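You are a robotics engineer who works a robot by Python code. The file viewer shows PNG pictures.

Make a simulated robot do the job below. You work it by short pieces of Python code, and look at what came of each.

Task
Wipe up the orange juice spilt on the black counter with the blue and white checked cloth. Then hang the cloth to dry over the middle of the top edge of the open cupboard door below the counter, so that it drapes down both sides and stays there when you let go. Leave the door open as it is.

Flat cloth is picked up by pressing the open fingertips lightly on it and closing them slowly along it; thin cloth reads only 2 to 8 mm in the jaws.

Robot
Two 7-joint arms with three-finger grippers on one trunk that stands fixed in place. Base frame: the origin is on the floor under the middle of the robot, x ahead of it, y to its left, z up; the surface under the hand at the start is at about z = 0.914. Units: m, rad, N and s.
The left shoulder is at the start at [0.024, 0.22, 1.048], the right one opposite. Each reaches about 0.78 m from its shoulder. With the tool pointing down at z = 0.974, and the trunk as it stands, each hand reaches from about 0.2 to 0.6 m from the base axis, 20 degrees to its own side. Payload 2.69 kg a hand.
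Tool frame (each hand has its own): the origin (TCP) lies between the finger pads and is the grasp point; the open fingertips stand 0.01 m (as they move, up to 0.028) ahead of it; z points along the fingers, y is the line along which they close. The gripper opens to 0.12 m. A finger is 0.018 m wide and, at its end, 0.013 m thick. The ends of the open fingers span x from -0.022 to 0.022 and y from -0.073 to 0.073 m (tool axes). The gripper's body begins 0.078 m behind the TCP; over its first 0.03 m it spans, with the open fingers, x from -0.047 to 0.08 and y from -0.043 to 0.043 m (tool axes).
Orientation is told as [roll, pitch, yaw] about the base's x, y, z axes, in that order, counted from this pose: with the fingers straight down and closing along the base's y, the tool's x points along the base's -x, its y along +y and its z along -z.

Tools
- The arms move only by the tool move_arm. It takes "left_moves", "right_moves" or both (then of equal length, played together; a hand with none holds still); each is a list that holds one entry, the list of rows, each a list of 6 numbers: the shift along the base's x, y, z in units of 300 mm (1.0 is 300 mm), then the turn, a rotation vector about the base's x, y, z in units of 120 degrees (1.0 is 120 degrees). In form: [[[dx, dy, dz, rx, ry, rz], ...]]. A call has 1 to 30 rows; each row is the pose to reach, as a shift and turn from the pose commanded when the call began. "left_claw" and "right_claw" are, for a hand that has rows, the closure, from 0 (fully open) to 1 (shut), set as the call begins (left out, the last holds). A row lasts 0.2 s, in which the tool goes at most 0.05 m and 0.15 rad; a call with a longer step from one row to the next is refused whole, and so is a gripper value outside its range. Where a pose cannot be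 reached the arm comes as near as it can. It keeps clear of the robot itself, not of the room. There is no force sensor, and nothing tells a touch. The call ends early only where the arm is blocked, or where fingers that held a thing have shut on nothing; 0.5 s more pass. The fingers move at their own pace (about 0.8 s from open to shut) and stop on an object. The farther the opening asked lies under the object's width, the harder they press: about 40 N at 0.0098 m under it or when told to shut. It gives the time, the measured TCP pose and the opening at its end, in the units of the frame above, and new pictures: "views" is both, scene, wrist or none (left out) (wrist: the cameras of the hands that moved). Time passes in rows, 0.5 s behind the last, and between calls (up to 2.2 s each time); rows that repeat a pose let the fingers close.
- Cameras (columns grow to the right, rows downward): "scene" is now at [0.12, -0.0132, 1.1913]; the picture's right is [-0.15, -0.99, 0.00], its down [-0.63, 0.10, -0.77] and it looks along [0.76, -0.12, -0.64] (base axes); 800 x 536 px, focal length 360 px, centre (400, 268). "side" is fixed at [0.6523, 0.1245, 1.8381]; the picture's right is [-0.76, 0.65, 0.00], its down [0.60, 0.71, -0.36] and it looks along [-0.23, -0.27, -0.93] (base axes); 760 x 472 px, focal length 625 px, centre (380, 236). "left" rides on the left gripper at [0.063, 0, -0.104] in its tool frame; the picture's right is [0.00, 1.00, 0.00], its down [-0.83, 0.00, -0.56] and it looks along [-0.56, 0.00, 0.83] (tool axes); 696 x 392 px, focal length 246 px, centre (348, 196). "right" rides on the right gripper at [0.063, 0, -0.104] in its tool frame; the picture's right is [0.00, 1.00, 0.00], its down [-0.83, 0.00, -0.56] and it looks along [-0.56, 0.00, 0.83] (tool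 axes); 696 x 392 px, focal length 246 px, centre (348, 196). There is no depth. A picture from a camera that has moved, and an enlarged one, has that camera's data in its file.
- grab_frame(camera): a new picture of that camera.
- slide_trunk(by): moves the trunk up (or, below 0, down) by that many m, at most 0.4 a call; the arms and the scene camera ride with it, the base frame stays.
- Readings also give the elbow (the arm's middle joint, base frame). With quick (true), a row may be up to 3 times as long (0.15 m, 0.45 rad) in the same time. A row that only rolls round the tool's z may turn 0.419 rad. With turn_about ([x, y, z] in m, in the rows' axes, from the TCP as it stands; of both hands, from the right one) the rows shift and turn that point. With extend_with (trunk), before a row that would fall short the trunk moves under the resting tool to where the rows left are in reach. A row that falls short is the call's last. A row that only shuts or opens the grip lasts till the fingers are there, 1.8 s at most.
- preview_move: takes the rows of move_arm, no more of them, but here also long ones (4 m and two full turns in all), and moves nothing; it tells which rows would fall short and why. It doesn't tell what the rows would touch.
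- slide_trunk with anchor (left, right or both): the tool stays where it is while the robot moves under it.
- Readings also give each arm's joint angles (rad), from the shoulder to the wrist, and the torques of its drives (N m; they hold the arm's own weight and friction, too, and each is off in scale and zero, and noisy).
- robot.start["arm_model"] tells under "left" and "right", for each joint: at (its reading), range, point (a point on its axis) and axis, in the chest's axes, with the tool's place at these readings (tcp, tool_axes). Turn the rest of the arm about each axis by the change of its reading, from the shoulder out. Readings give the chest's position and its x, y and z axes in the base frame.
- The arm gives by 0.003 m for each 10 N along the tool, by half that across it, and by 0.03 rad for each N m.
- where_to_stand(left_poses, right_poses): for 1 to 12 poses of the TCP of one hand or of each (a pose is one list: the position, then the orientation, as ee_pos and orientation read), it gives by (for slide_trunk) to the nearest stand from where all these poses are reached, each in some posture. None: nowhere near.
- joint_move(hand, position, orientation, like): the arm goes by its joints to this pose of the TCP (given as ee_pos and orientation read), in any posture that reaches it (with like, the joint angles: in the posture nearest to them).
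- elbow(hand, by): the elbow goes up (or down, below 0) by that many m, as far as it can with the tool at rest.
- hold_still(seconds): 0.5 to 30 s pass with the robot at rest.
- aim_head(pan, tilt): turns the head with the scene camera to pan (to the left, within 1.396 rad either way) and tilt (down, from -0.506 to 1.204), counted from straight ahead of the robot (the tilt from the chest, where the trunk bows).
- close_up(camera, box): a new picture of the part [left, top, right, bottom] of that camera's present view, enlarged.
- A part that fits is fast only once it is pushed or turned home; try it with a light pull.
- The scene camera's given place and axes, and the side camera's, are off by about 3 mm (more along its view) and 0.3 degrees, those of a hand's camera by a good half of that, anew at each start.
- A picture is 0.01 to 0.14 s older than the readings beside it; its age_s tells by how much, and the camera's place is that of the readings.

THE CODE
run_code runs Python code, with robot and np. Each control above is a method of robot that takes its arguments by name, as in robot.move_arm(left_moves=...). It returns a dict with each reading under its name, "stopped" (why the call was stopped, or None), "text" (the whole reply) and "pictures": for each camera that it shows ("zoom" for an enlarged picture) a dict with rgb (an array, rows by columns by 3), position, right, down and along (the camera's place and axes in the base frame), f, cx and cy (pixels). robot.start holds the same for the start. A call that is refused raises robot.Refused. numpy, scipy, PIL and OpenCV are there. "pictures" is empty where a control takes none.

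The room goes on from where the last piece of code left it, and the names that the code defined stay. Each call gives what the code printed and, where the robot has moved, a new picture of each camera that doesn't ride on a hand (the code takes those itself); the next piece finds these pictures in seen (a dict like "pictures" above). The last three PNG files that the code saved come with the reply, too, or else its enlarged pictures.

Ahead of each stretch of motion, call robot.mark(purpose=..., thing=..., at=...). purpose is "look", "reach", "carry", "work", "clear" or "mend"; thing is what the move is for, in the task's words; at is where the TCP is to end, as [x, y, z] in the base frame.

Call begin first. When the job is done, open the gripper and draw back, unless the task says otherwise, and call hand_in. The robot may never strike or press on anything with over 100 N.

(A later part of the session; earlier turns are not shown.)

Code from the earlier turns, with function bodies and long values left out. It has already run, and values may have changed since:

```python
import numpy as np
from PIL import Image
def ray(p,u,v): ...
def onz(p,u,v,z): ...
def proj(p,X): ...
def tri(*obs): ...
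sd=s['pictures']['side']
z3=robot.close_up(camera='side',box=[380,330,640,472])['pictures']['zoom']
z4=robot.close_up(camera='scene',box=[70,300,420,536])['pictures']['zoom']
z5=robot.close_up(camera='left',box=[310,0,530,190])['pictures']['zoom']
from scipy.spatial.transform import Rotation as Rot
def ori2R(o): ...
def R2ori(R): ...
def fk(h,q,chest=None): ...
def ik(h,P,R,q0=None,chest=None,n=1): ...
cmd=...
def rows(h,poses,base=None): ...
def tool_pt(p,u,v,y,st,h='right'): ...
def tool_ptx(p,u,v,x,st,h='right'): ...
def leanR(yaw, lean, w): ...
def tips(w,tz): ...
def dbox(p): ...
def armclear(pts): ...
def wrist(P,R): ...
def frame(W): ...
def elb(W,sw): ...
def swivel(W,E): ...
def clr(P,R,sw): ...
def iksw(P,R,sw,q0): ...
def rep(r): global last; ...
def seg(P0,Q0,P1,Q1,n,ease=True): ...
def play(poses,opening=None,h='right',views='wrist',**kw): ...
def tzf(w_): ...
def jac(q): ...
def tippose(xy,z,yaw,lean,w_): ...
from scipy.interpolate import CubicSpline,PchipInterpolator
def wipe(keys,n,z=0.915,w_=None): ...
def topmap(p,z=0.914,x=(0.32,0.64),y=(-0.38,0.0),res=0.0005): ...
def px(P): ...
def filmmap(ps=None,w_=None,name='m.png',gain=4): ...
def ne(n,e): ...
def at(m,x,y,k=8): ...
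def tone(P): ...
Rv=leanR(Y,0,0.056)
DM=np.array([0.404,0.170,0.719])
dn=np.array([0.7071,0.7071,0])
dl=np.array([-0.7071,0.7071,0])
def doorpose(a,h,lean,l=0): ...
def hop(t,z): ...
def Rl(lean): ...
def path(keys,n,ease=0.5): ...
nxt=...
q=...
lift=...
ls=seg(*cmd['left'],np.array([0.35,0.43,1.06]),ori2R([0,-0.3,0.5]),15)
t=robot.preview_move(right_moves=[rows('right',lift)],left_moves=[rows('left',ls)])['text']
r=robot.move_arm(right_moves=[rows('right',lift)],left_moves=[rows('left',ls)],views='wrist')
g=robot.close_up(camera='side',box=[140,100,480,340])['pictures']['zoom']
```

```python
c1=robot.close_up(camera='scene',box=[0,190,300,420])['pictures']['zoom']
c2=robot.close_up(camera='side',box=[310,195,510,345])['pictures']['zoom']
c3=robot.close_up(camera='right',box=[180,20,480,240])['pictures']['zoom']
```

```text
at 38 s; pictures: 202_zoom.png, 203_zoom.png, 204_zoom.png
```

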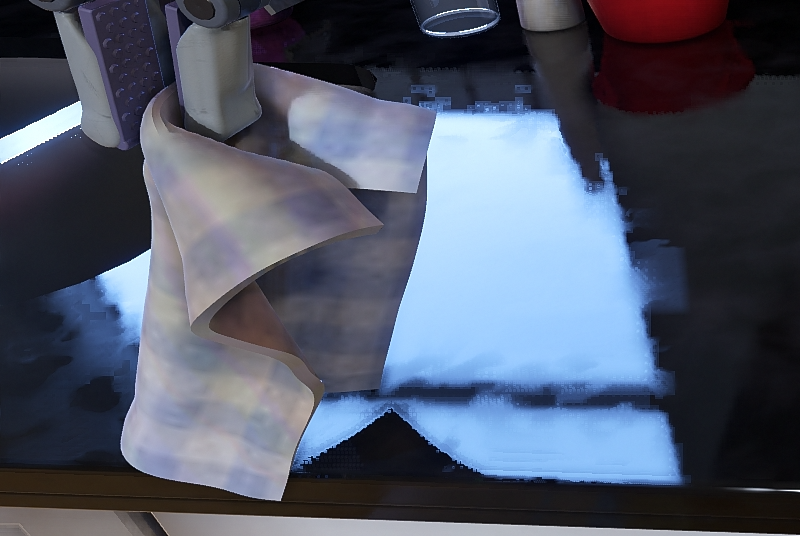

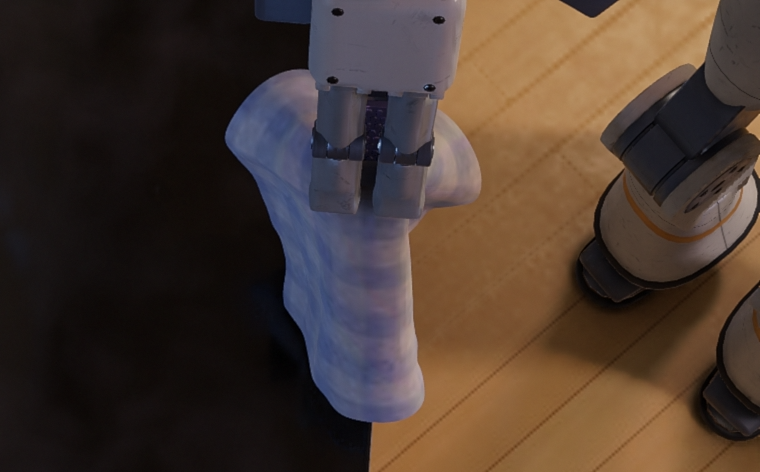

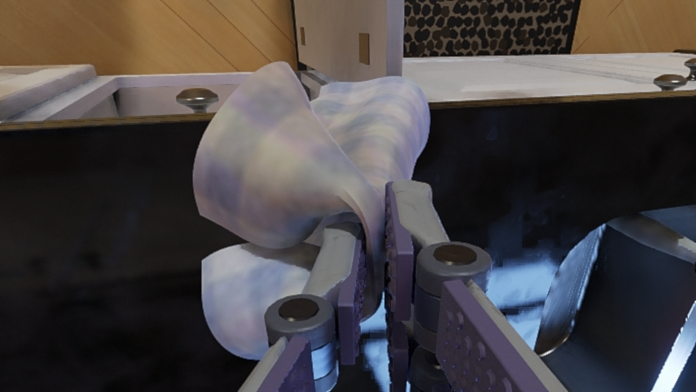

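```python
T0=np.array(last['right_ee_pos'])
def rel(P):return np.r_[tone(P)-tone(T0),P[2]-T0[2]].round(3)
for n_,obs in [('near wing',[(c1,383,225),(c3,199,214)]),('far wing',[(c1,417,192),(c3,202,260)]),('near elbow',[(c1,198,330),(c3,285,63),(c2,480,195)]),('far elbow',[(c1,436,113),(c2,226,137)]),('spine bottom',[(c1,122,450),(c2,395,420),(c3,420,88)]),('near bottom',[(c1,282,499),(c3,312,97)])]:
    X,e=tri(*obs);print(n_,rel(X),e)
for dz in(-0.13,-0.145,-0.16,-0.175):
    z=T0[2]+dz
    print(dz,'nearB',rel(onz(c1,282,499,z)),'farB',rel(onz(c1,381,389,z)),proj(c2,onz(c1,381,389,z)).round(),proj(c2,onz(c1,282,499,z)).round(),proj(c3,onz(c1,282,499,z)).round(),'side:',[rel(onz(c2,*a,z))[:2] for a in[(285,305),(312,375),(345,415),(395,420),(423,395)]])
```

```text
near wing [-0.008 -0.048 -0.06 ] [array([ 4., -3.]), array([ 2.1, -3.9])]
far wing [ 0.009 -0.051 -0.057] [array([ 2.1, -1.9]), array([ 1.2, -2.4])]
near elbow [-0.049 -0.01  -0.074] [array([ 9.6, -0.3]), array([7.9, 7.1]), array([ 8. , -1.2])]
far elbow [ 0.068 -0.023 -0.058] [array([-4.8,  2.7]), array([-2.9, -3.9])]
spine bottom [-0.026  0.075 -0.159] [array([17.6, -2.1]), array([17.6,  2.6]), array([ 5.6, 10.3])]
near bottom [-0.031  0.015 -0.176] [array([14., -8.]), array([ 4.7, -7.8])]
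-0.13 nearB [-0.069 -0.025 -0.13 ] farB [-0.019 -0.028 -0.13 ] [414. 191.] [520. 205.] [232.   4.] side: [array([0.037, 0.032]), array([0.022, 0.063]), array([0.006, 0.08 ]), array([-0.017,  0.081]), array([-0.029,  0.068])]
-0.145 nearB [-0.058 -0.011 -0.145] farB [-0.005 -0.014 -0.145] [380. 227.] [492. 242.] [268.  35.] side: [array([0.037, 0.027]), array([0.022, 0.06 ]), array([0.005, 0.077]), array([-0.017,  0.077]), array([-0.029,  0.065])]
-0.16 nearB [-0.046  0.003 -0.16 ] farB [ 0.01 -0.   -0.16] [347. 262.] [464. 278.] [297.  60.] side: [array([0.037, 0.023]), array([0.022, 0.056]), array([0.005, 0.074]), array([-0.018,  0.074]), array([-0.03 ,  0.061])]
-0.175 nearB [-0.035  0.017 -0.175] farB [ 0.024  0.014 -0.175] [314. 296.] [437. 314.] [320.  80.] side: [array([0.038, 0.019]), array([0.022, 0.052]), array([0.005, 0.07 ]), array([-0.019,  0.071]), array([-0.031,  0.058])]
at 38 s; pictures: none, as the robot has not moved
```

```python
car=path([[0.01,0.275,1.10,0.3],[-0.09,0.33,1.07,0.36],[-0.16,0.405,0.995,0.42],[-0.18,0.452,0.915,0.45],[-0.18,0.456,0.825,0.45]],18)
fin=path([[-0.18,0.456,0.825,0.45],[-0.18,0.43,0.80,0.45],[-0.18,0.40,0.775,0.42],[-0.18,0.365,0.755,0.38]],10)
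t=robot.preview_move(right_moves=[rows('right',car+fin)])['text'];print(t)
assert 'every row' in t
robot.mark(purpose='carry',thing='blue and white checked cloth, over the top edge of the open cupboard door',at=fin[-1][0].tolist())
r=play(car)
c2=robot.close_up(camera='side',box=[410,335,630,472])['pictures']['zoom'];Image.fromarray(c2['rgb']).save('a.png')
```

```text
every row is in reach
t 44.6 stopped None pos [0.4417, 0.2004, 0.8268] ori [0.448, -0.002, -0.787] open 0.0058
  err [ 0.0015 -0.0043  0.0018] q [2.023, -0.281, 1.218, 1.161, -1.527, -0.923, 2.285] tau [14.0, 3.52, 6.01, -2.56, -0.27, 0.43, -0.1]
  elbow [0.2936, -0.1136, 1.0905] swivel 65 boxclear 0.237 chest [0.0036, -0.0007, 1.0537]
at 45 s; pictures: scene, side, r.png, a.png
```

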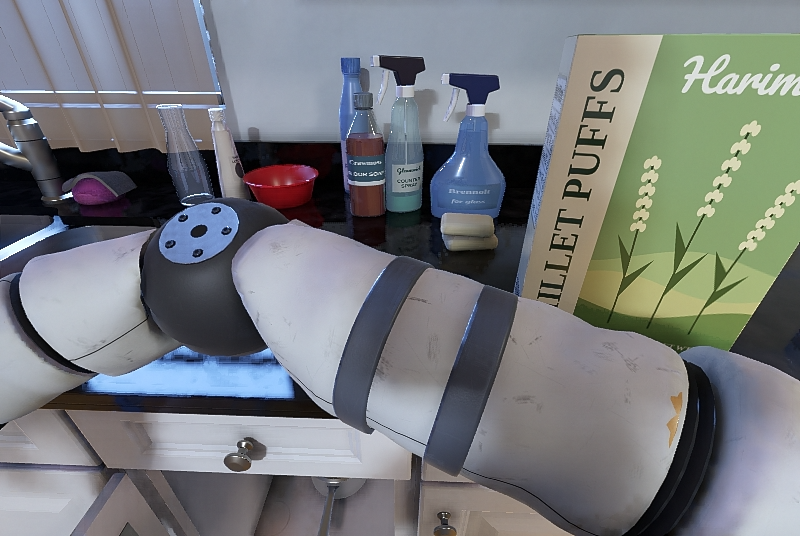

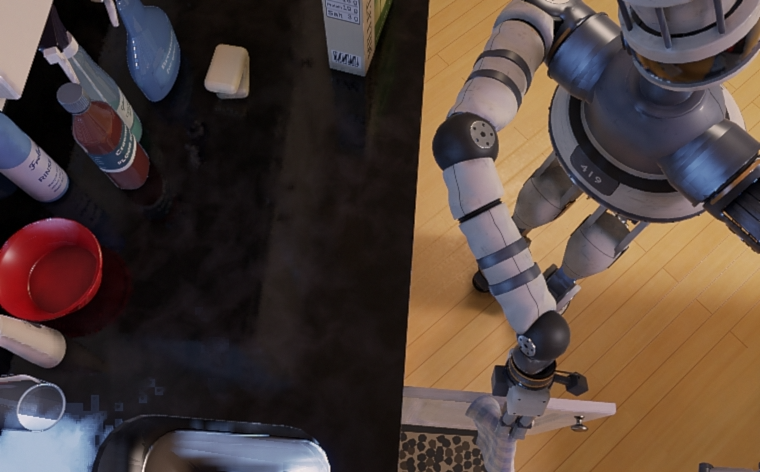

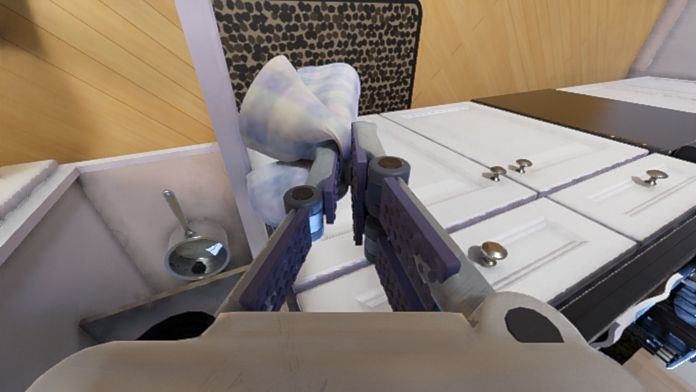

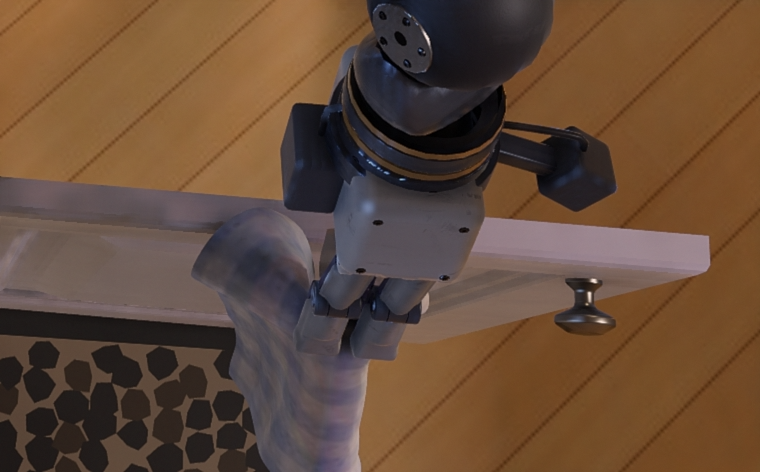

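```python
robot.mark(purpose='look',thing='top edge of the open cupboard door',at=last['right_ee_pos'])
r=robot.aim_head(pan=0.35,tilt=0.9);rep(r)
c1=robot.close_up(camera='scene',box=[270,170,530,370])['pictures']['zoom']
c3=robot.close_up(camera='right',box=[100,0,500,260])['pictures']['zoom']
```

```text
t 46.5 stopped None pos [0.4416, 0.2003, 0.8267] ori [0.448, -0.002, -0.787] open 0.0058
  err [ 0.0014 -0.0044  0.0017] q [2.023, -0.281, 1.218, 1.161, -1.527, -0.923, 2.285] tau [13.63, 2.77, 5.86, -2.79, -0.31, 0.45, -0.14]
  elbow [0.2936, -0.1136, 1.0905] swivel 65 boxclear 0.237 chest [0.0036, -0.0007, 1.0537]
at 47 s; pictures: scene, side, 210_zoom.png, 211_zoom.png
```

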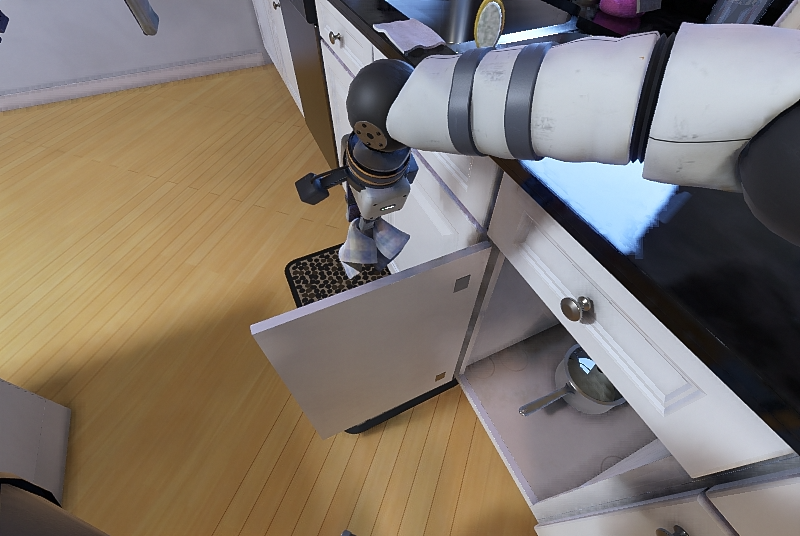

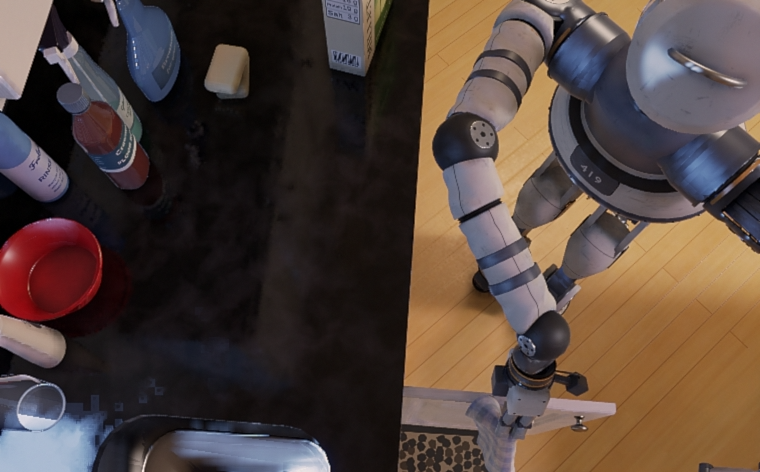

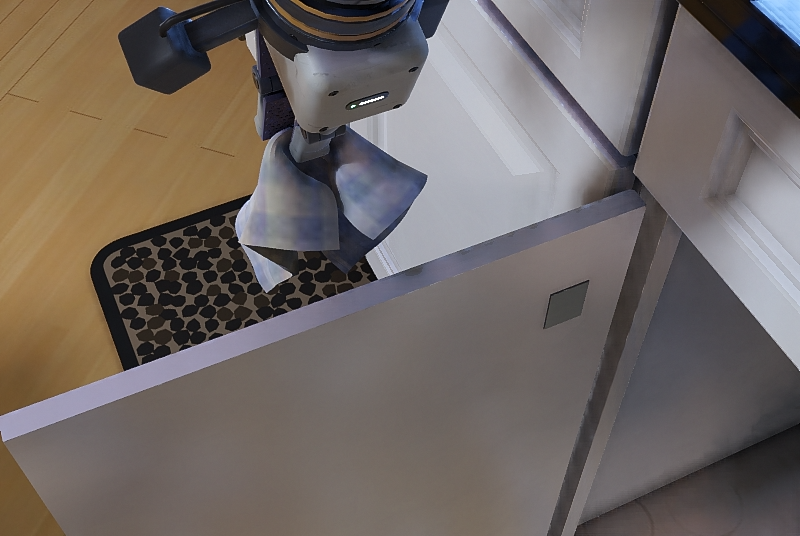

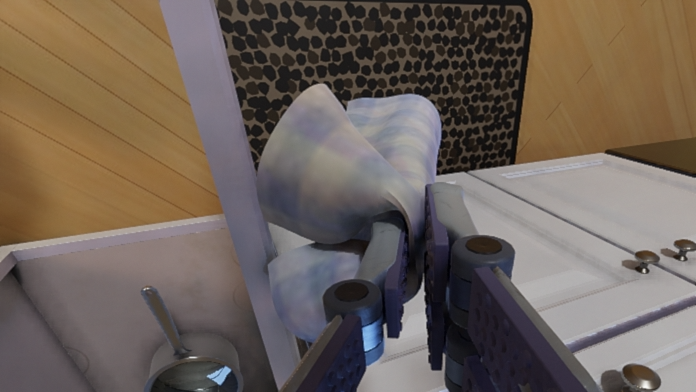

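```python
def nez(P):return np.r_[tone(P),P[2]].round(4)
X,e=tri((c1,3,442),(c2,709,236),(z5,487,44));print('free inner',nez(X),e)
X,e=tri((c1,645,205),(z5,165,347),(z4,618,62));print('hinge inner',nez(X),e)
for z in(0.71,0.72,0.73):
    print(z,'hand',[nez(onz(c3,*a,z))[:2] for a in[(160,0),(215,0),(222,215),(252,170)]],'scene',[nez(onz(c1,*a,z))[:2] for a in[(330,321),(320,301)]],'side',[nez(onz(c2,*a,z))[:2] for a in[(500,219),(500,250)]])
for n_,obs in [('near wing',[(c1,339,249),(c3,265,222)]),('far wing',[(c1,373,239),(c3,269,264)]),('near elbow',[(c1,238,240),(c3,322,84)]),('far elbow',[(c1,427,177),(c2,192,273)]),('near bottom',[(c1,267,292),(c3,347,104)])]:
    X,e=tri(*obs);print(n_,nez(X),e)
print(nez(np.array(last['right_ee_pos'])))
```

```text
free inner [-0.3768  0.4004  0.713 ] [array([6.8, 2. ]), array([ 5.7, -0.4]), array([1.8, 1.8])]
hinge inner [0.0203 0.3973 0.7215] [array([-1. , -1.5]), array([ 0.6, -0.4]), array([2. , 0.2])]
0.71 hand [array([-0.2557,  0.3961]), array([-0.2565,  0.4157]), array([-0.1684,  0.3945]), array([-0.189 ,  0.4139])] scene [array([-0.1913,  0.4046]), array([-0.1912,  0.4206])] side [array([-0.2692,  0.4007]), array([-0.269 ,  0.4161])]
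0.72 hand [array([-0.255 ,  0.3967]), array([-0.2557,  0.4153]), array([-0.1718,  0.3951]), array([-0.1915,  0.4136])] scene [array([-0.1934,  0.3979]), array([-0.1933,  0.4135])] side [array([-0.2666,  0.4021]), array([-0.2663,  0.4173])]
0.73 hand [array([-0.2543,  0.3973]), array([-0.255,  0.415]), array([-0.1753,  0.3958]), array([-0.194 ,  0.4134])] scene [array([-0.1955,  0.3912]), array([-0.1954,  0.4065])] side [array([-0.264 ,  0.4034]), array([-0.2637,  0.4185])]
near wing [-0.18    0.4126  0.7615] [array([-1. ,  0.8]), array([0.7, 1.7])]
far wing [-0.1608  0.4102  0.7624] [array([-1.5,  1.5]), array([1.3, 2.5])]
near elbow [-0.2286  0.4433  0.7608] [array([-1.4,  0.3]), array([0.1, 2.4])]
far elbow [-0.1085  0.4452  0.7568] [array([1.5, 0.1]), array([1.5, 1.1])]
near bottom [-0.2093  0.4819  0.654 ] [array([-0.6,  0.2]), array([0. , 0.7])]
[-0.1759  0.4539  0.8267]
at 47 s; pictures: none, as the robot has not moved
```

```python
fin=path([[-0.18,0.456,0.825,0.45],[-0.19,0.44,0.80,0.45],[-0.187,0.405,0.793,0.45],[-0.182,0.38,0.772,0.42]],10)
t=robot.preview_move(right_moves=[rows('right',fin)])['text'];print(t)
assert 'every row' in t
robot.mark(purpose='carry',thing='drape the blue and white checked cloth over the top edge of the open cupboard door',at=ne(-0.18,0.368)+[0.755])
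r=play(fin)
def look():
    global c1,c2,c3
    c1=robot.close_up(camera='scene',box=[280,220,470,360])['pictures']['zoom'];Image.fromarray(c1['rgb']).save('a.png')
    c2=robot.close_up(camera='side',box=[410,335,630,472])['pictures']['zoom'];Image.fromarray(c2['rgb']).save('b.png')
    c3=robot.grab_frame(camera='right')['pictures']['right'];Image.fromarray(c3['rgb']).save('r.png')
look()
```

```text
every row is in reach
t 49.5 stopped None pos [0.3849, 0.1518, 0.7716] ori [0.421, -0.003, -0.788] open 0.0058
  err [-0.0001 -0.0006 -0.0004] q [2.061, -0.162, 1.079, 1.574, -1.745, -0.813, 2.66] tau [12.61, 2.41, 6.31, -2.7, -0.27, 0.16, -0.15]
  elbow [0.3021, -0.152, 1.0976] swivel 58 boxclear 0.218 chest [0.0042, 0.001, 1.054]
at 50 s; pictures: scene, side, a.png, b.png, r.png
```

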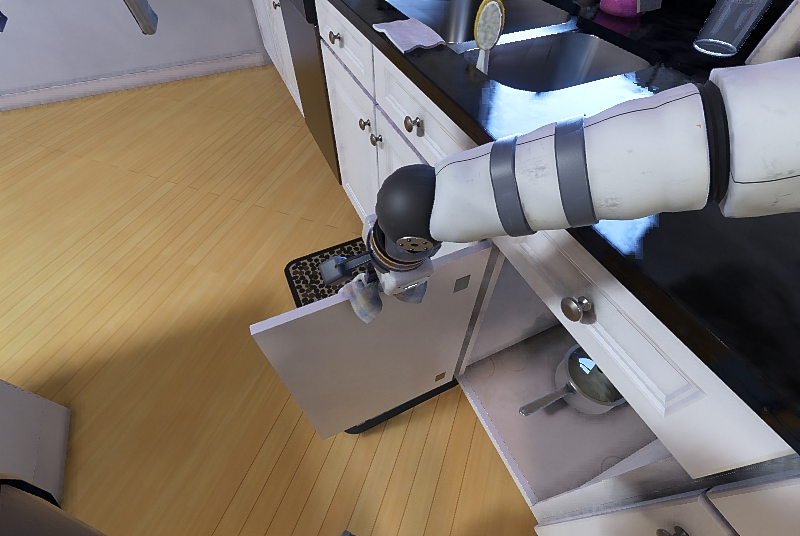

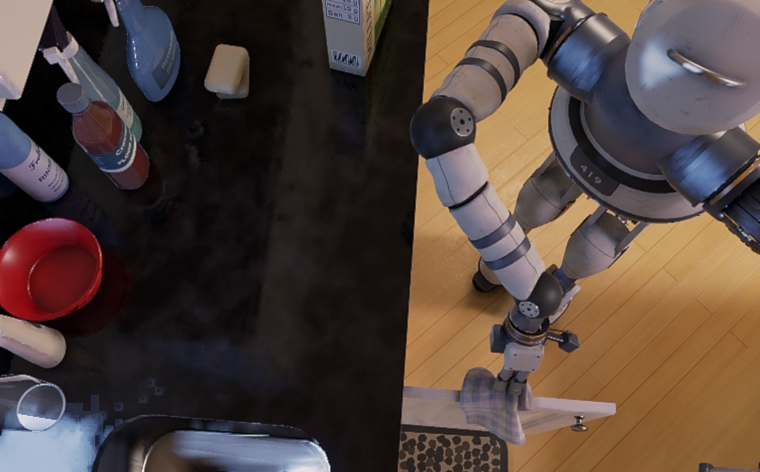

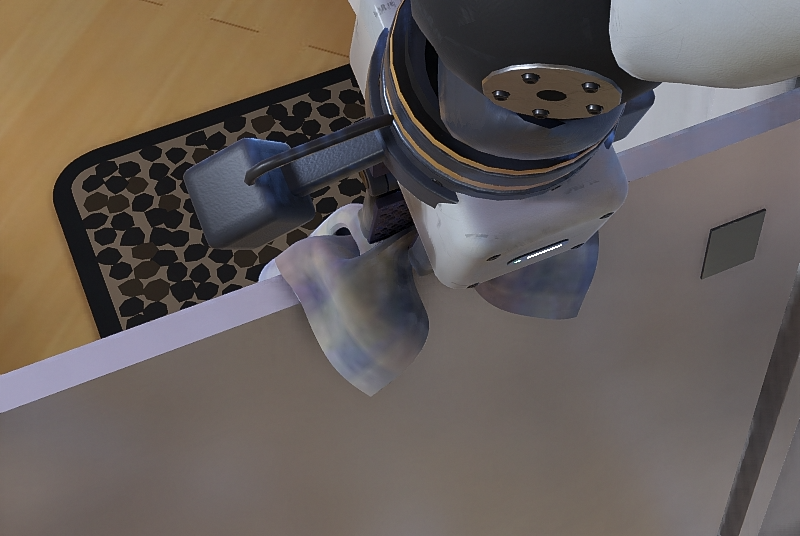

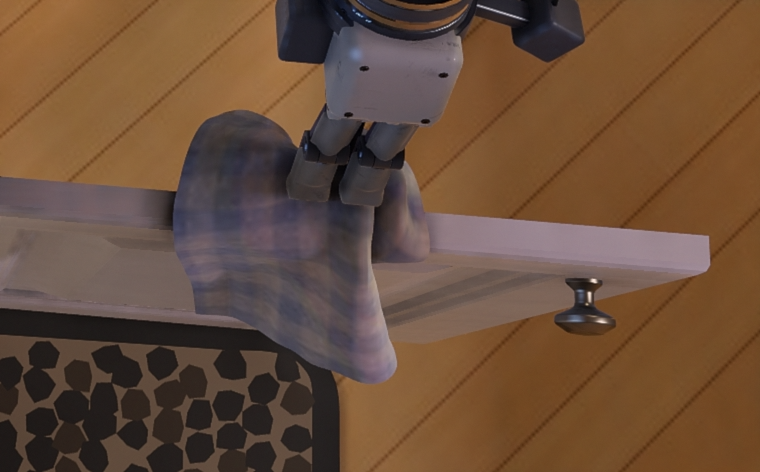

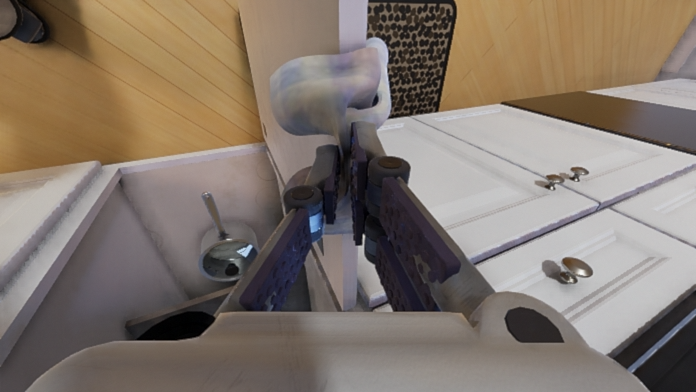

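```python
d3=robot.close_up(camera='right',box=[230,10,450,170])['pictures']['zoom']
d2=robot.close_up(camera='side',box=[430,360,570,450])['pictures']['zoom']
print([nez(onz(c2,*a,0.725)) for a in[(173,225),(430,250),(370,260)]])
X,e=tri((c2,380,380),(c3,378,42));print('spine end',nez(X),e)
X,e=tri((c1,371,395),(c3,272,105));print('near wing',nez(X),e)
```

```text
[array([-0.1014,  0.4192,  0.725 ]), array([-0.2301,  0.4208,  0.725 ]), array([-0.2002,  0.4281,  0.725 ])]
spine end [-0.2317  0.48    0.6172] [array([7.3, 3.5]), array([-1.9,  4.5])]
near wing [-0.215   0.3567  0.7084] [array([ 14.3, -11.6]), array([ -5. , -12.3])]
at 51 s; pictures: 219_zoom.png, 220_zoom.png
```

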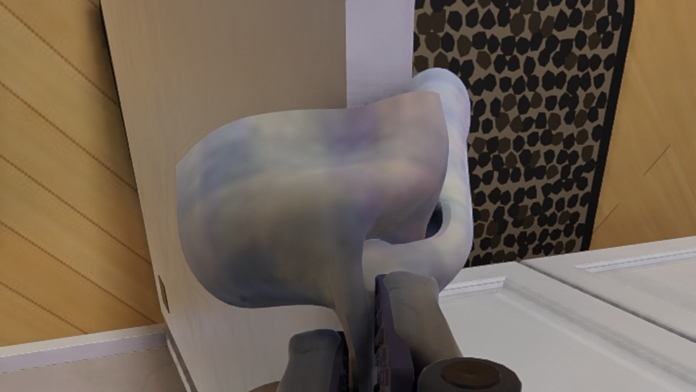

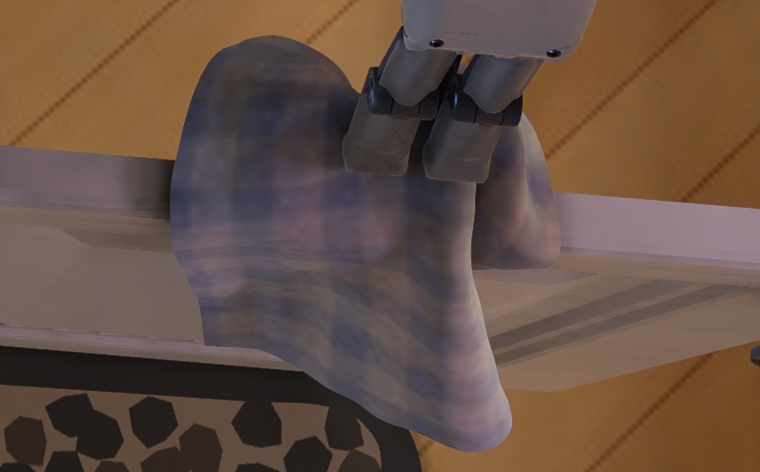

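```python
fin=path([[-0.182,0.38,0.772,0.42],[-0.17,0.37,0.762,0.40],[-0.162,0.361,0.754,0.38]],6)
t=robot.preview_move(right_moves=[rows('right',fin)])['text'];print(t)
assert 'every row' in t
robot.mark(purpose='carry',thing='drape the blue and white checked cloth over the top edge of the open cupboard door',at=fin[-1][0].tolist())
r=play(fin);look()
```

```text
every row is in reach
t 52.7 stopped None pos [0.3864, 0.1256, 0.7531] ori [0.38, 0.003, -0.787] open 0.0058
  err [ 0.0007  0.0008 -0.0009] q [2.046, -0.105, 1.035, 1.618, -1.74, -0.785, 2.635] tau [12.26, 2.78, 5.94, -2.39, -0.2, 0.15, -0.15]
  elbow [0.3058, -0.1651, 1.0938] swivel 58 boxclear 0.206 chest [0.0042, 0.0009, 1.054]
at 53 s; pictures: scene, side, a.png, b.png, r.png
```

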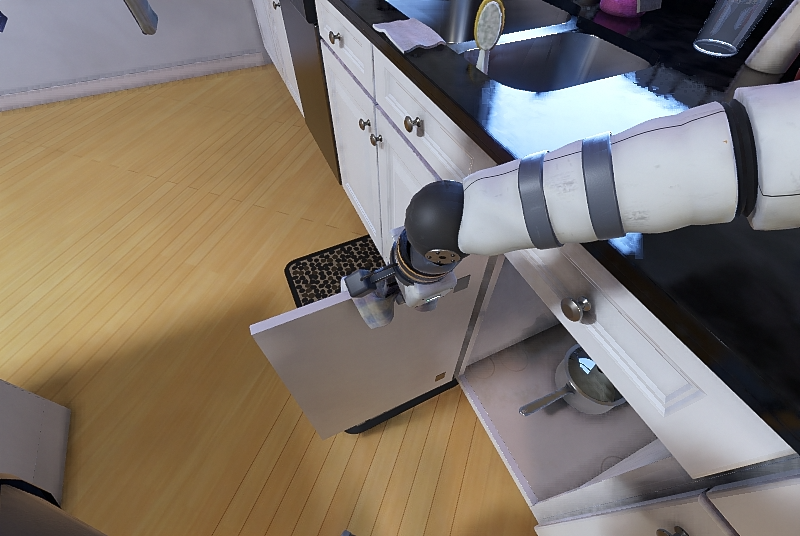

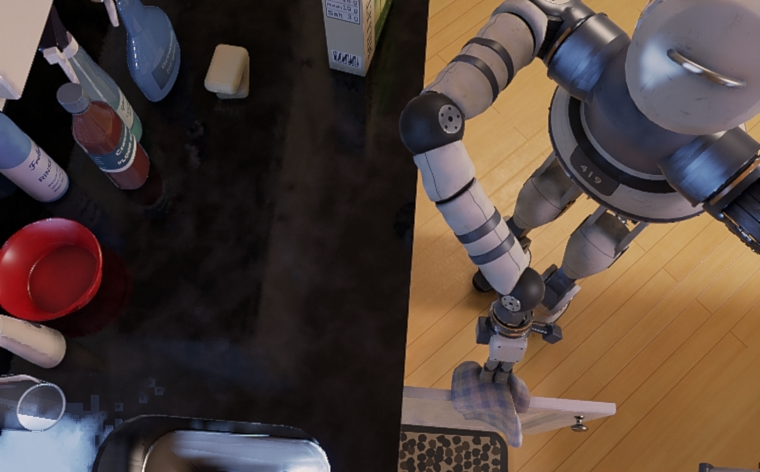

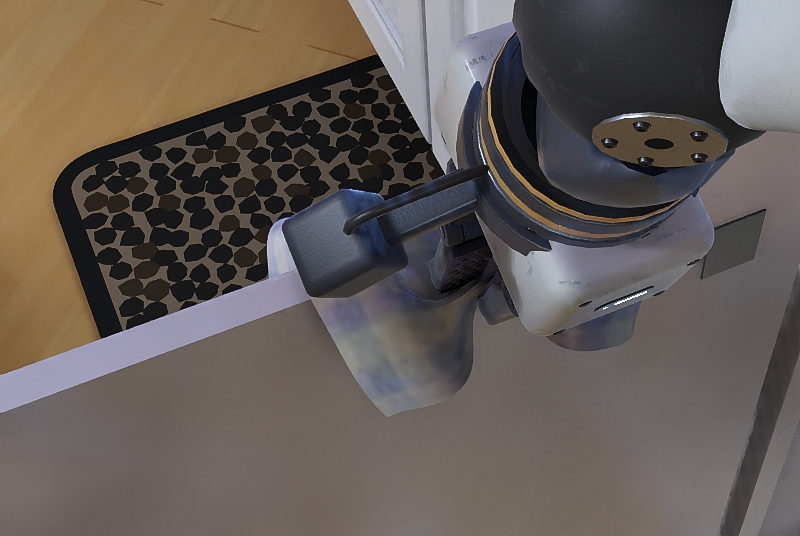

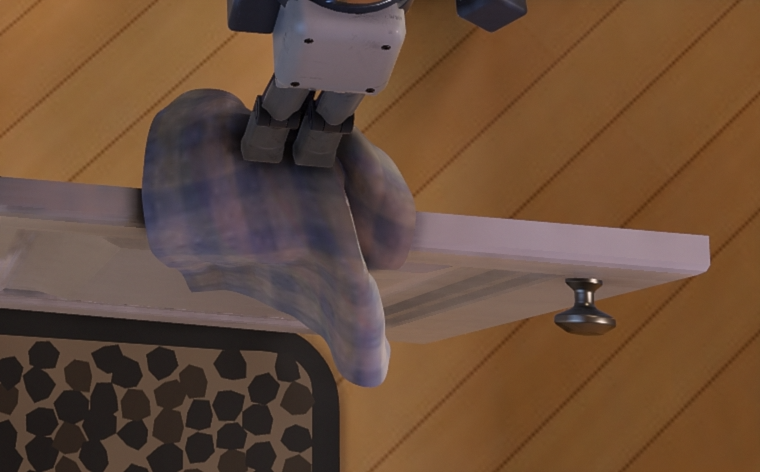

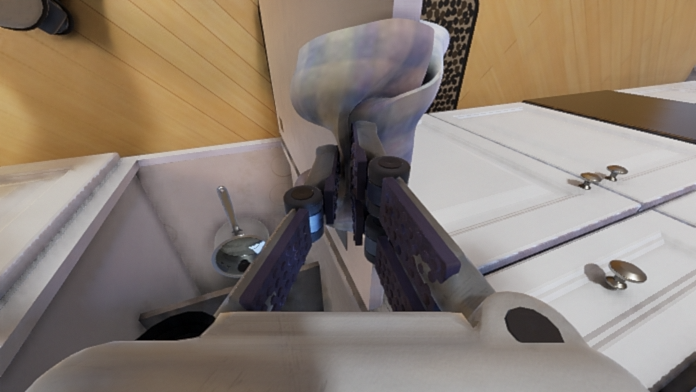

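```python
def one(p,u,v,e_):
    o,d=ray(p,u,v);return nez(o+d*(e_-o@dn)/(d@dn))
for e_ in(0.42,0.43,0.44):print('far corner',one(c2,190,291,e_),'mid hem',one(c2,245,298,e_))
X,e=tri((c2,365,385),(c3,447,32),(c1,275,225));print('spine end',nez(X),e)
X,e=tri((c1,388,416),(c3,300,45));print('near wing',nez(X),e)
print([nez(onz(c2,*a,0.725)) for a in[(143,205),(416,230)]])
d3=robot.close_up(camera='right',box=[260,0,500,170])['pictures']['zoom']
d2=robot.close_up(camera='side',box=[425,355,570,450])['pictures']['zoom']
```

```text
far corner [-0.1534  0.42    0.3825] mid hem [-0.1916  0.42    0.366 ]
far corner [-0.1395  0.43    0.4951] mid hem [-0.1747  0.43    0.4799]
far corner [-0.1255  0.44    0.6077] mid hem [-0.1578  0.44    0.5938]
spine end [-0.2197  0.4858  0.6545] [array([14.4,  5.2]), array([-2.4,  7.6]), array([5.3, 2. ])]
near wing [-0.2171  0.3569  0.6834] [array([-3.8,  0.3]), array([-0.6,  3. ])]
[array([-0.086 ,  0.4106,  0.725 ]), array([-0.2232,  0.4116,  0.725 ])]
at 54 s; pictures: 227_zoom.png, 228_zoom.png
```

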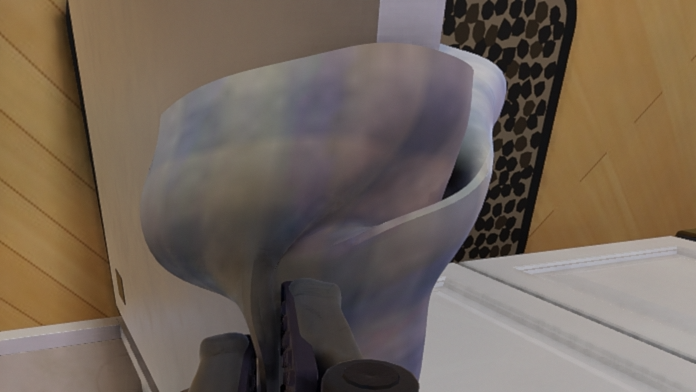

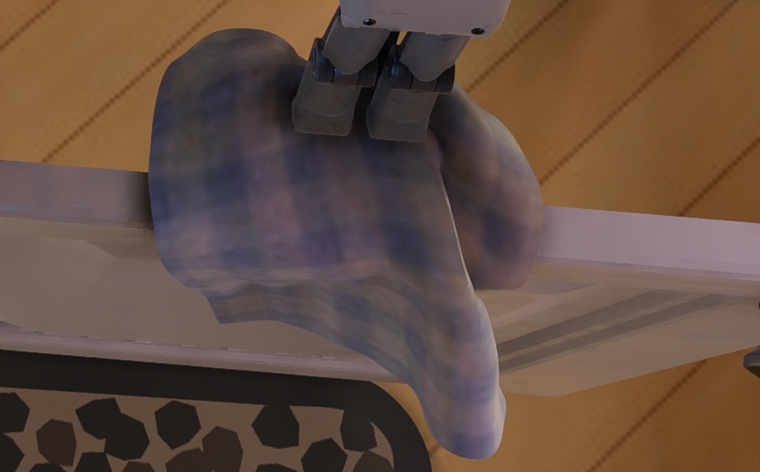

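```python
fin=path([[-0.162,0.361,0.754,0.38],[-0.169,0.356,0.748,0.37],[-0.176,0.352,0.740,0.36]],5)
rel_=path([[-0.176,0.352,0.740,0.36],[-0.176,0.347,0.741,0.36],[-0.176,0.338,0.745,0.36]],4)
t=robot.preview_move(right_moves=[rows('right',fin+rel_)])['text'];print(t)
assert 'every row' in t
robot.mark(purpose='carry',thing='drape the blue and white checked cloth over the top edge of the open cupboard door',at=fin[-1][0].tolist())
r=play(fin)
pre=robot.close_up(camera='side',box=[410,335,630,472])['pictures']['zoom']
robot.mark(purpose='clear',thing='blue and white checked cloth',at=ne(-0.17,0.28)+[0.88])
r=play(rel_,opening=0.045);look()
```

```text
every row is in reach
t 55.0 stopped None pos [0.3677, 0.1284, 0.7394] ori [0.363, 0.003, -0.788] open 0.0058
  err [-0.0018  0.     -0.0006] q [2.021, -0.133, 1.031, 1.639, -1.784, -0.806, 2.7] tau [12.68, 2.59, 5.9, -1.69, -0.28, 0.11, -0.1]
  elbow [0.3069, -0.1588, 1.0863] swivel 59 boxclear 0.212 chest [0.0044, 0.0009, 1.0538]
t 56.4 stopped None pos [0.3583, 0.1192, 0.7444] ori [0.364, 0.002, -0.786] open 0.0448
  err [-0.0013  0.0007 -0.0006] q [2.049, -0.103, 1.028, 1.716, -1.812, -0.806, 2.749] tau [11.65, 3.02, 5.91, -1.79, -0.38, 0.22, -0.08]
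  elbow [0.3066, -0.1642, 1.0932] swivel 58 boxclear 0.206 chest [0.0043, 0.0009, 1.0537]
at 57 s; pictures: scene, side, a.png, b.png, r.png
```

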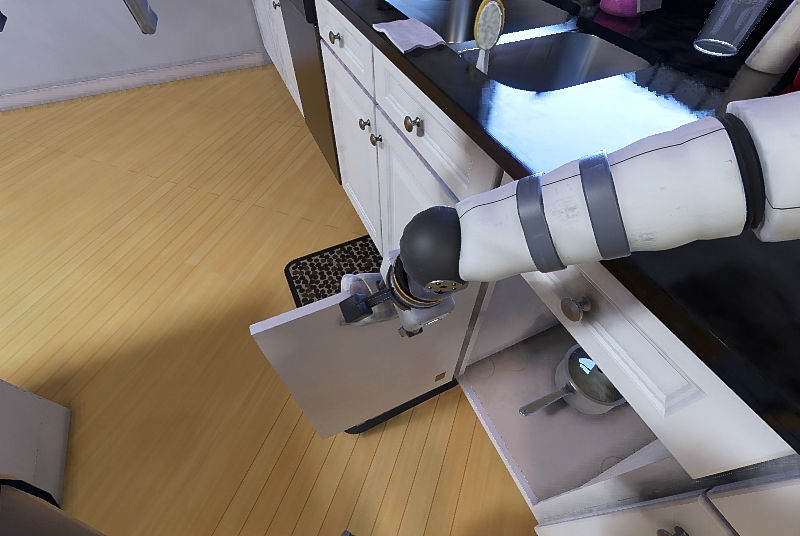

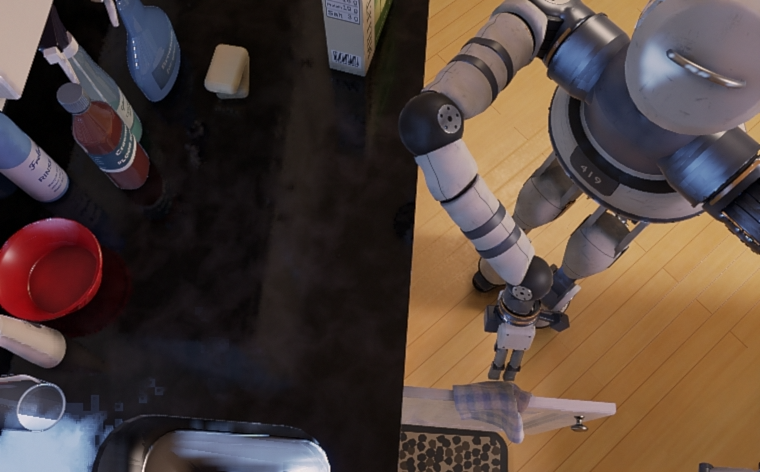

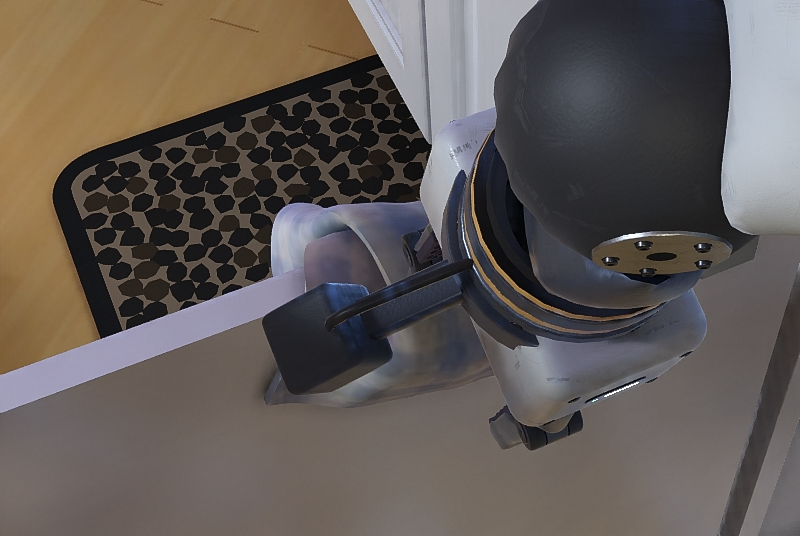

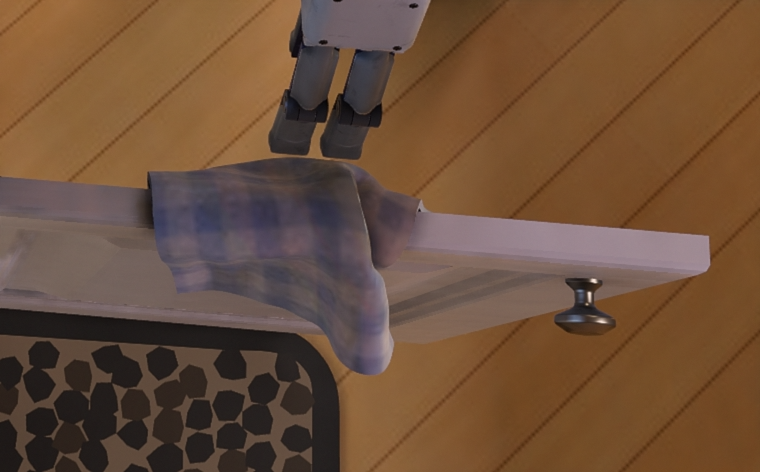

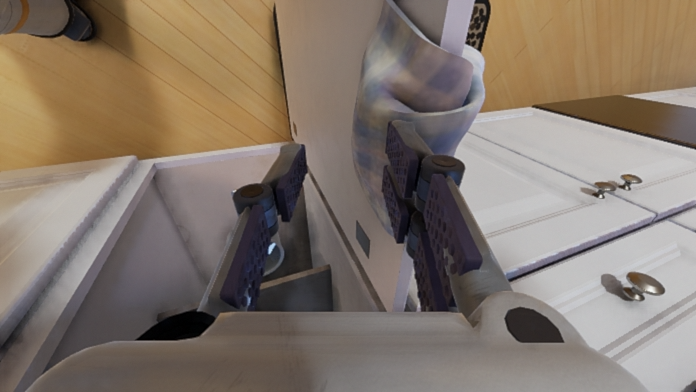

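```python
back=path([[-0.176,0.338,0.745,0.36],[-0.17,0.312,0.80,0.33],[-0.15,0.285,0.88,0.25],[-0.12,0.26,0.98,0.15]],10,ease=0.3)
t=robot.preview_move(right_moves=[rows('right',back)])['text'];print(t,[round(min(clr(*p,sw) for p in back),3) for sw in(40,58,75,90)])
assert 'every row' in t and min(clr(*p,75) for p in back)>0.07
robot.mark(purpose='clear',thing='blue and white checked cloth',at=back[-1][0].tolist())
r=play(back[:3],views='none');r=play(back[3:],opening=0.12);look()
```

```text
every row is in reach [np.float64(0.162), np.float64(0.127), np.float64(0.124), np.float64(0.132)]
t 58.3 stopped None pos [0.3423, 0.0923, 0.805] ori [0.327, 0.0, -0.783] open 0.0448
  err [-0.0018 -0.0003 -0.0032] q [2.199, 0.005, 1.127, 1.876, -1.655, -0.892, 2.697] tau [11.31, 2.71, 6.29, -2.56, -0.25, 0.09, -0.13]
  elbow [0.3008, -0.1955, 1.1401] swivel 58 boxclear 0.185 chest [0.0056, 0.0001, 1.0511]
t 60.1 stopped None pos [0.3446, 0.0245, 0.98] ori [0.154, 0.0, -0.784] open 0.1202
  err [ 0.0006  0.0008 -0.    ] q [2.459, 0.239, 1.393, 1.77, -1.072, -1.332, 2.241] tau [11.42, 2.93, 5.71, -3.99, -0.05, 0.1, -0.13]
  elbow [0.2608, -0.2612, 1.2143] swivel 62 boxclear 0.125 chest [0.0056, 0.0007, 1.0531]
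at 60 s; pictures: scene, side, a.png, b.png, r.png
```

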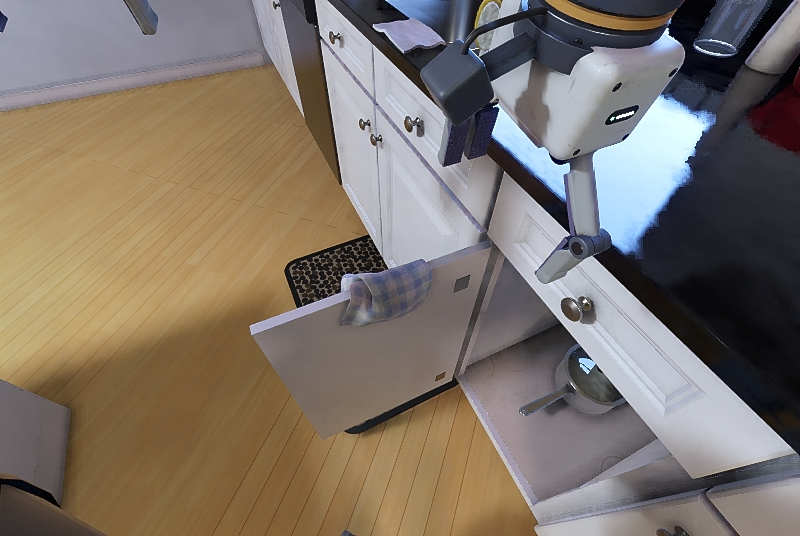

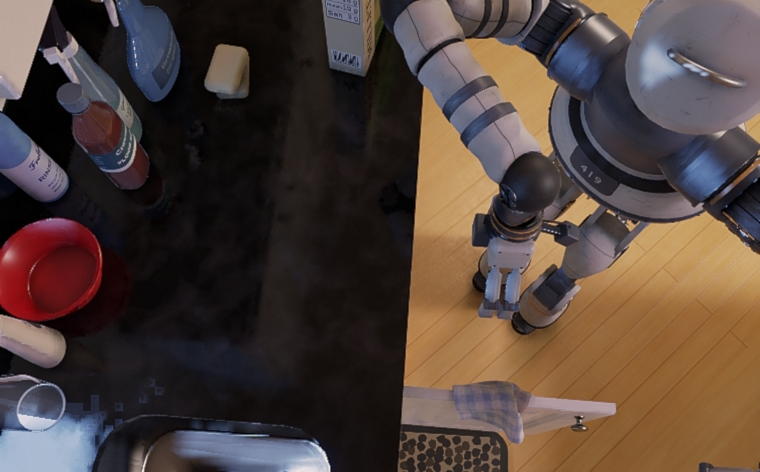

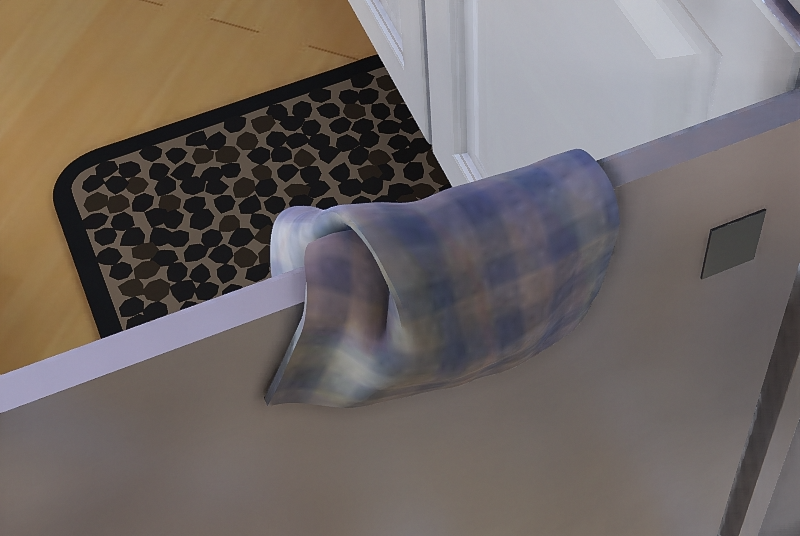

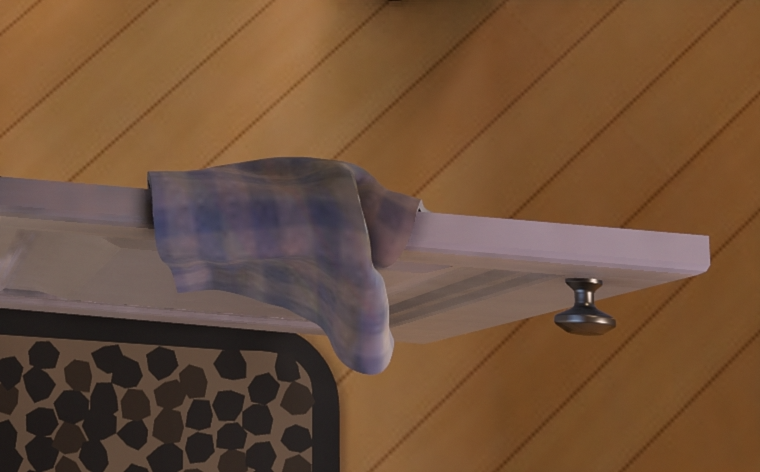

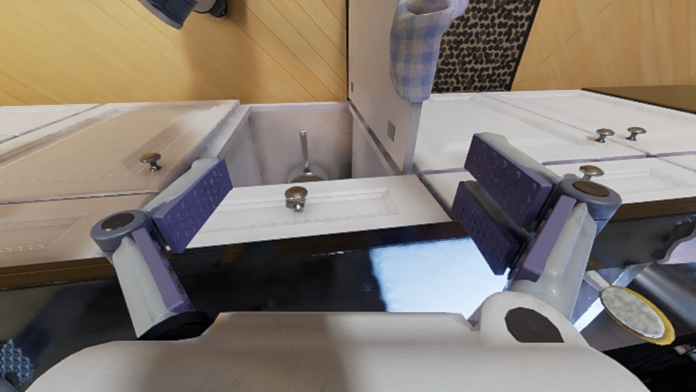

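```python
print('near hem',one(c1,270,404,0.393),one(c1,440,388,0.378),one(c1,575,325,0.388))
print('far corner',one(c2,176,291,0.44),one(c2,176,291,0.445))
print('along edge',[nez(onz(c2,*a,0.725)) for a in[(153,210),(416,230)]],'door',nez(onz(c2,709,236,0.719)),nez(onz(z3,688,272,0.719)))
now=robot.grab_frame(camera='side')['pictures']['side']
Image.fromarray(np.clip(np.abs(now['rgb'].astype(int)-sd['rgb'])*3,0,255).astype('u1')).save('a.png')
m4=filmmap()
```

```text
near hem [-0.2556  0.393   0.6636] [-0.1848  0.378   0.6489] [-0.1133  0.388   0.6384]
far corner [-0.1187  0.44    0.6005] [-0.1121  0.445   0.6571]
along edge [array([-0.0911,  0.4127,  0.725 ]), array([-0.2232,  0.4116,  0.725 ])] door [-0.3718  0.4017  0.719 ] [-0.3716  0.4018  0.719 ]
at 60 s; pictures: a.png, m.png
```

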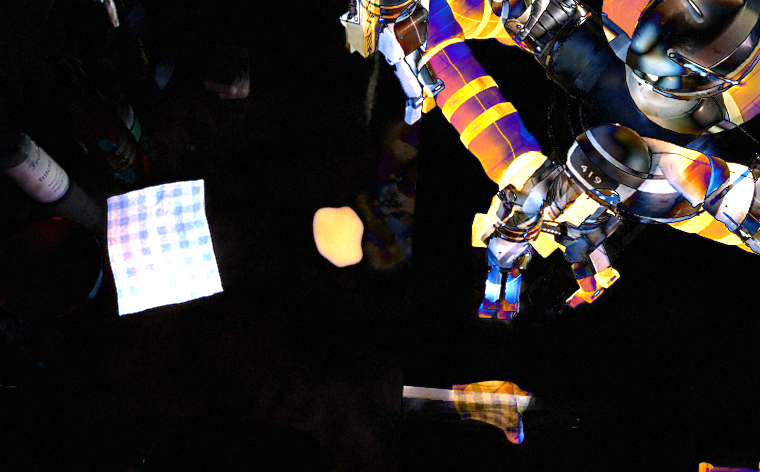

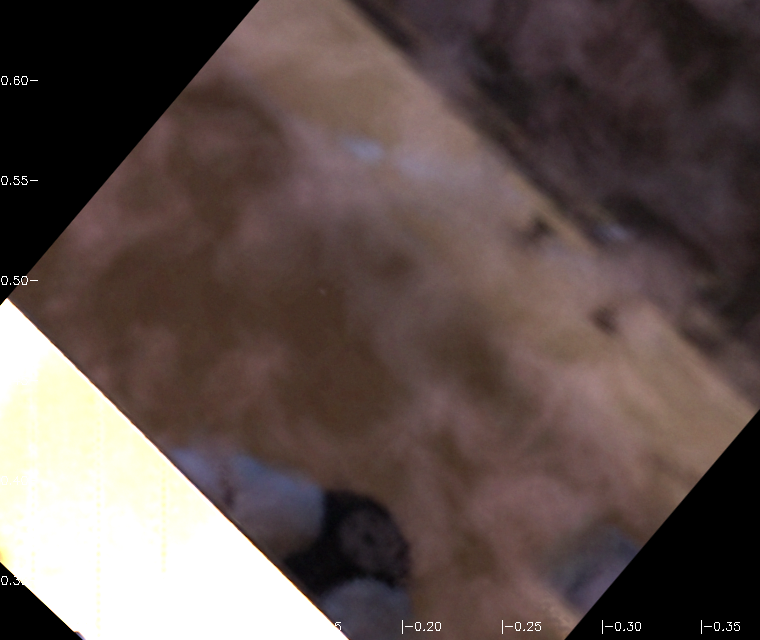

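Request:
hand_in()

```text
Handed in.
```

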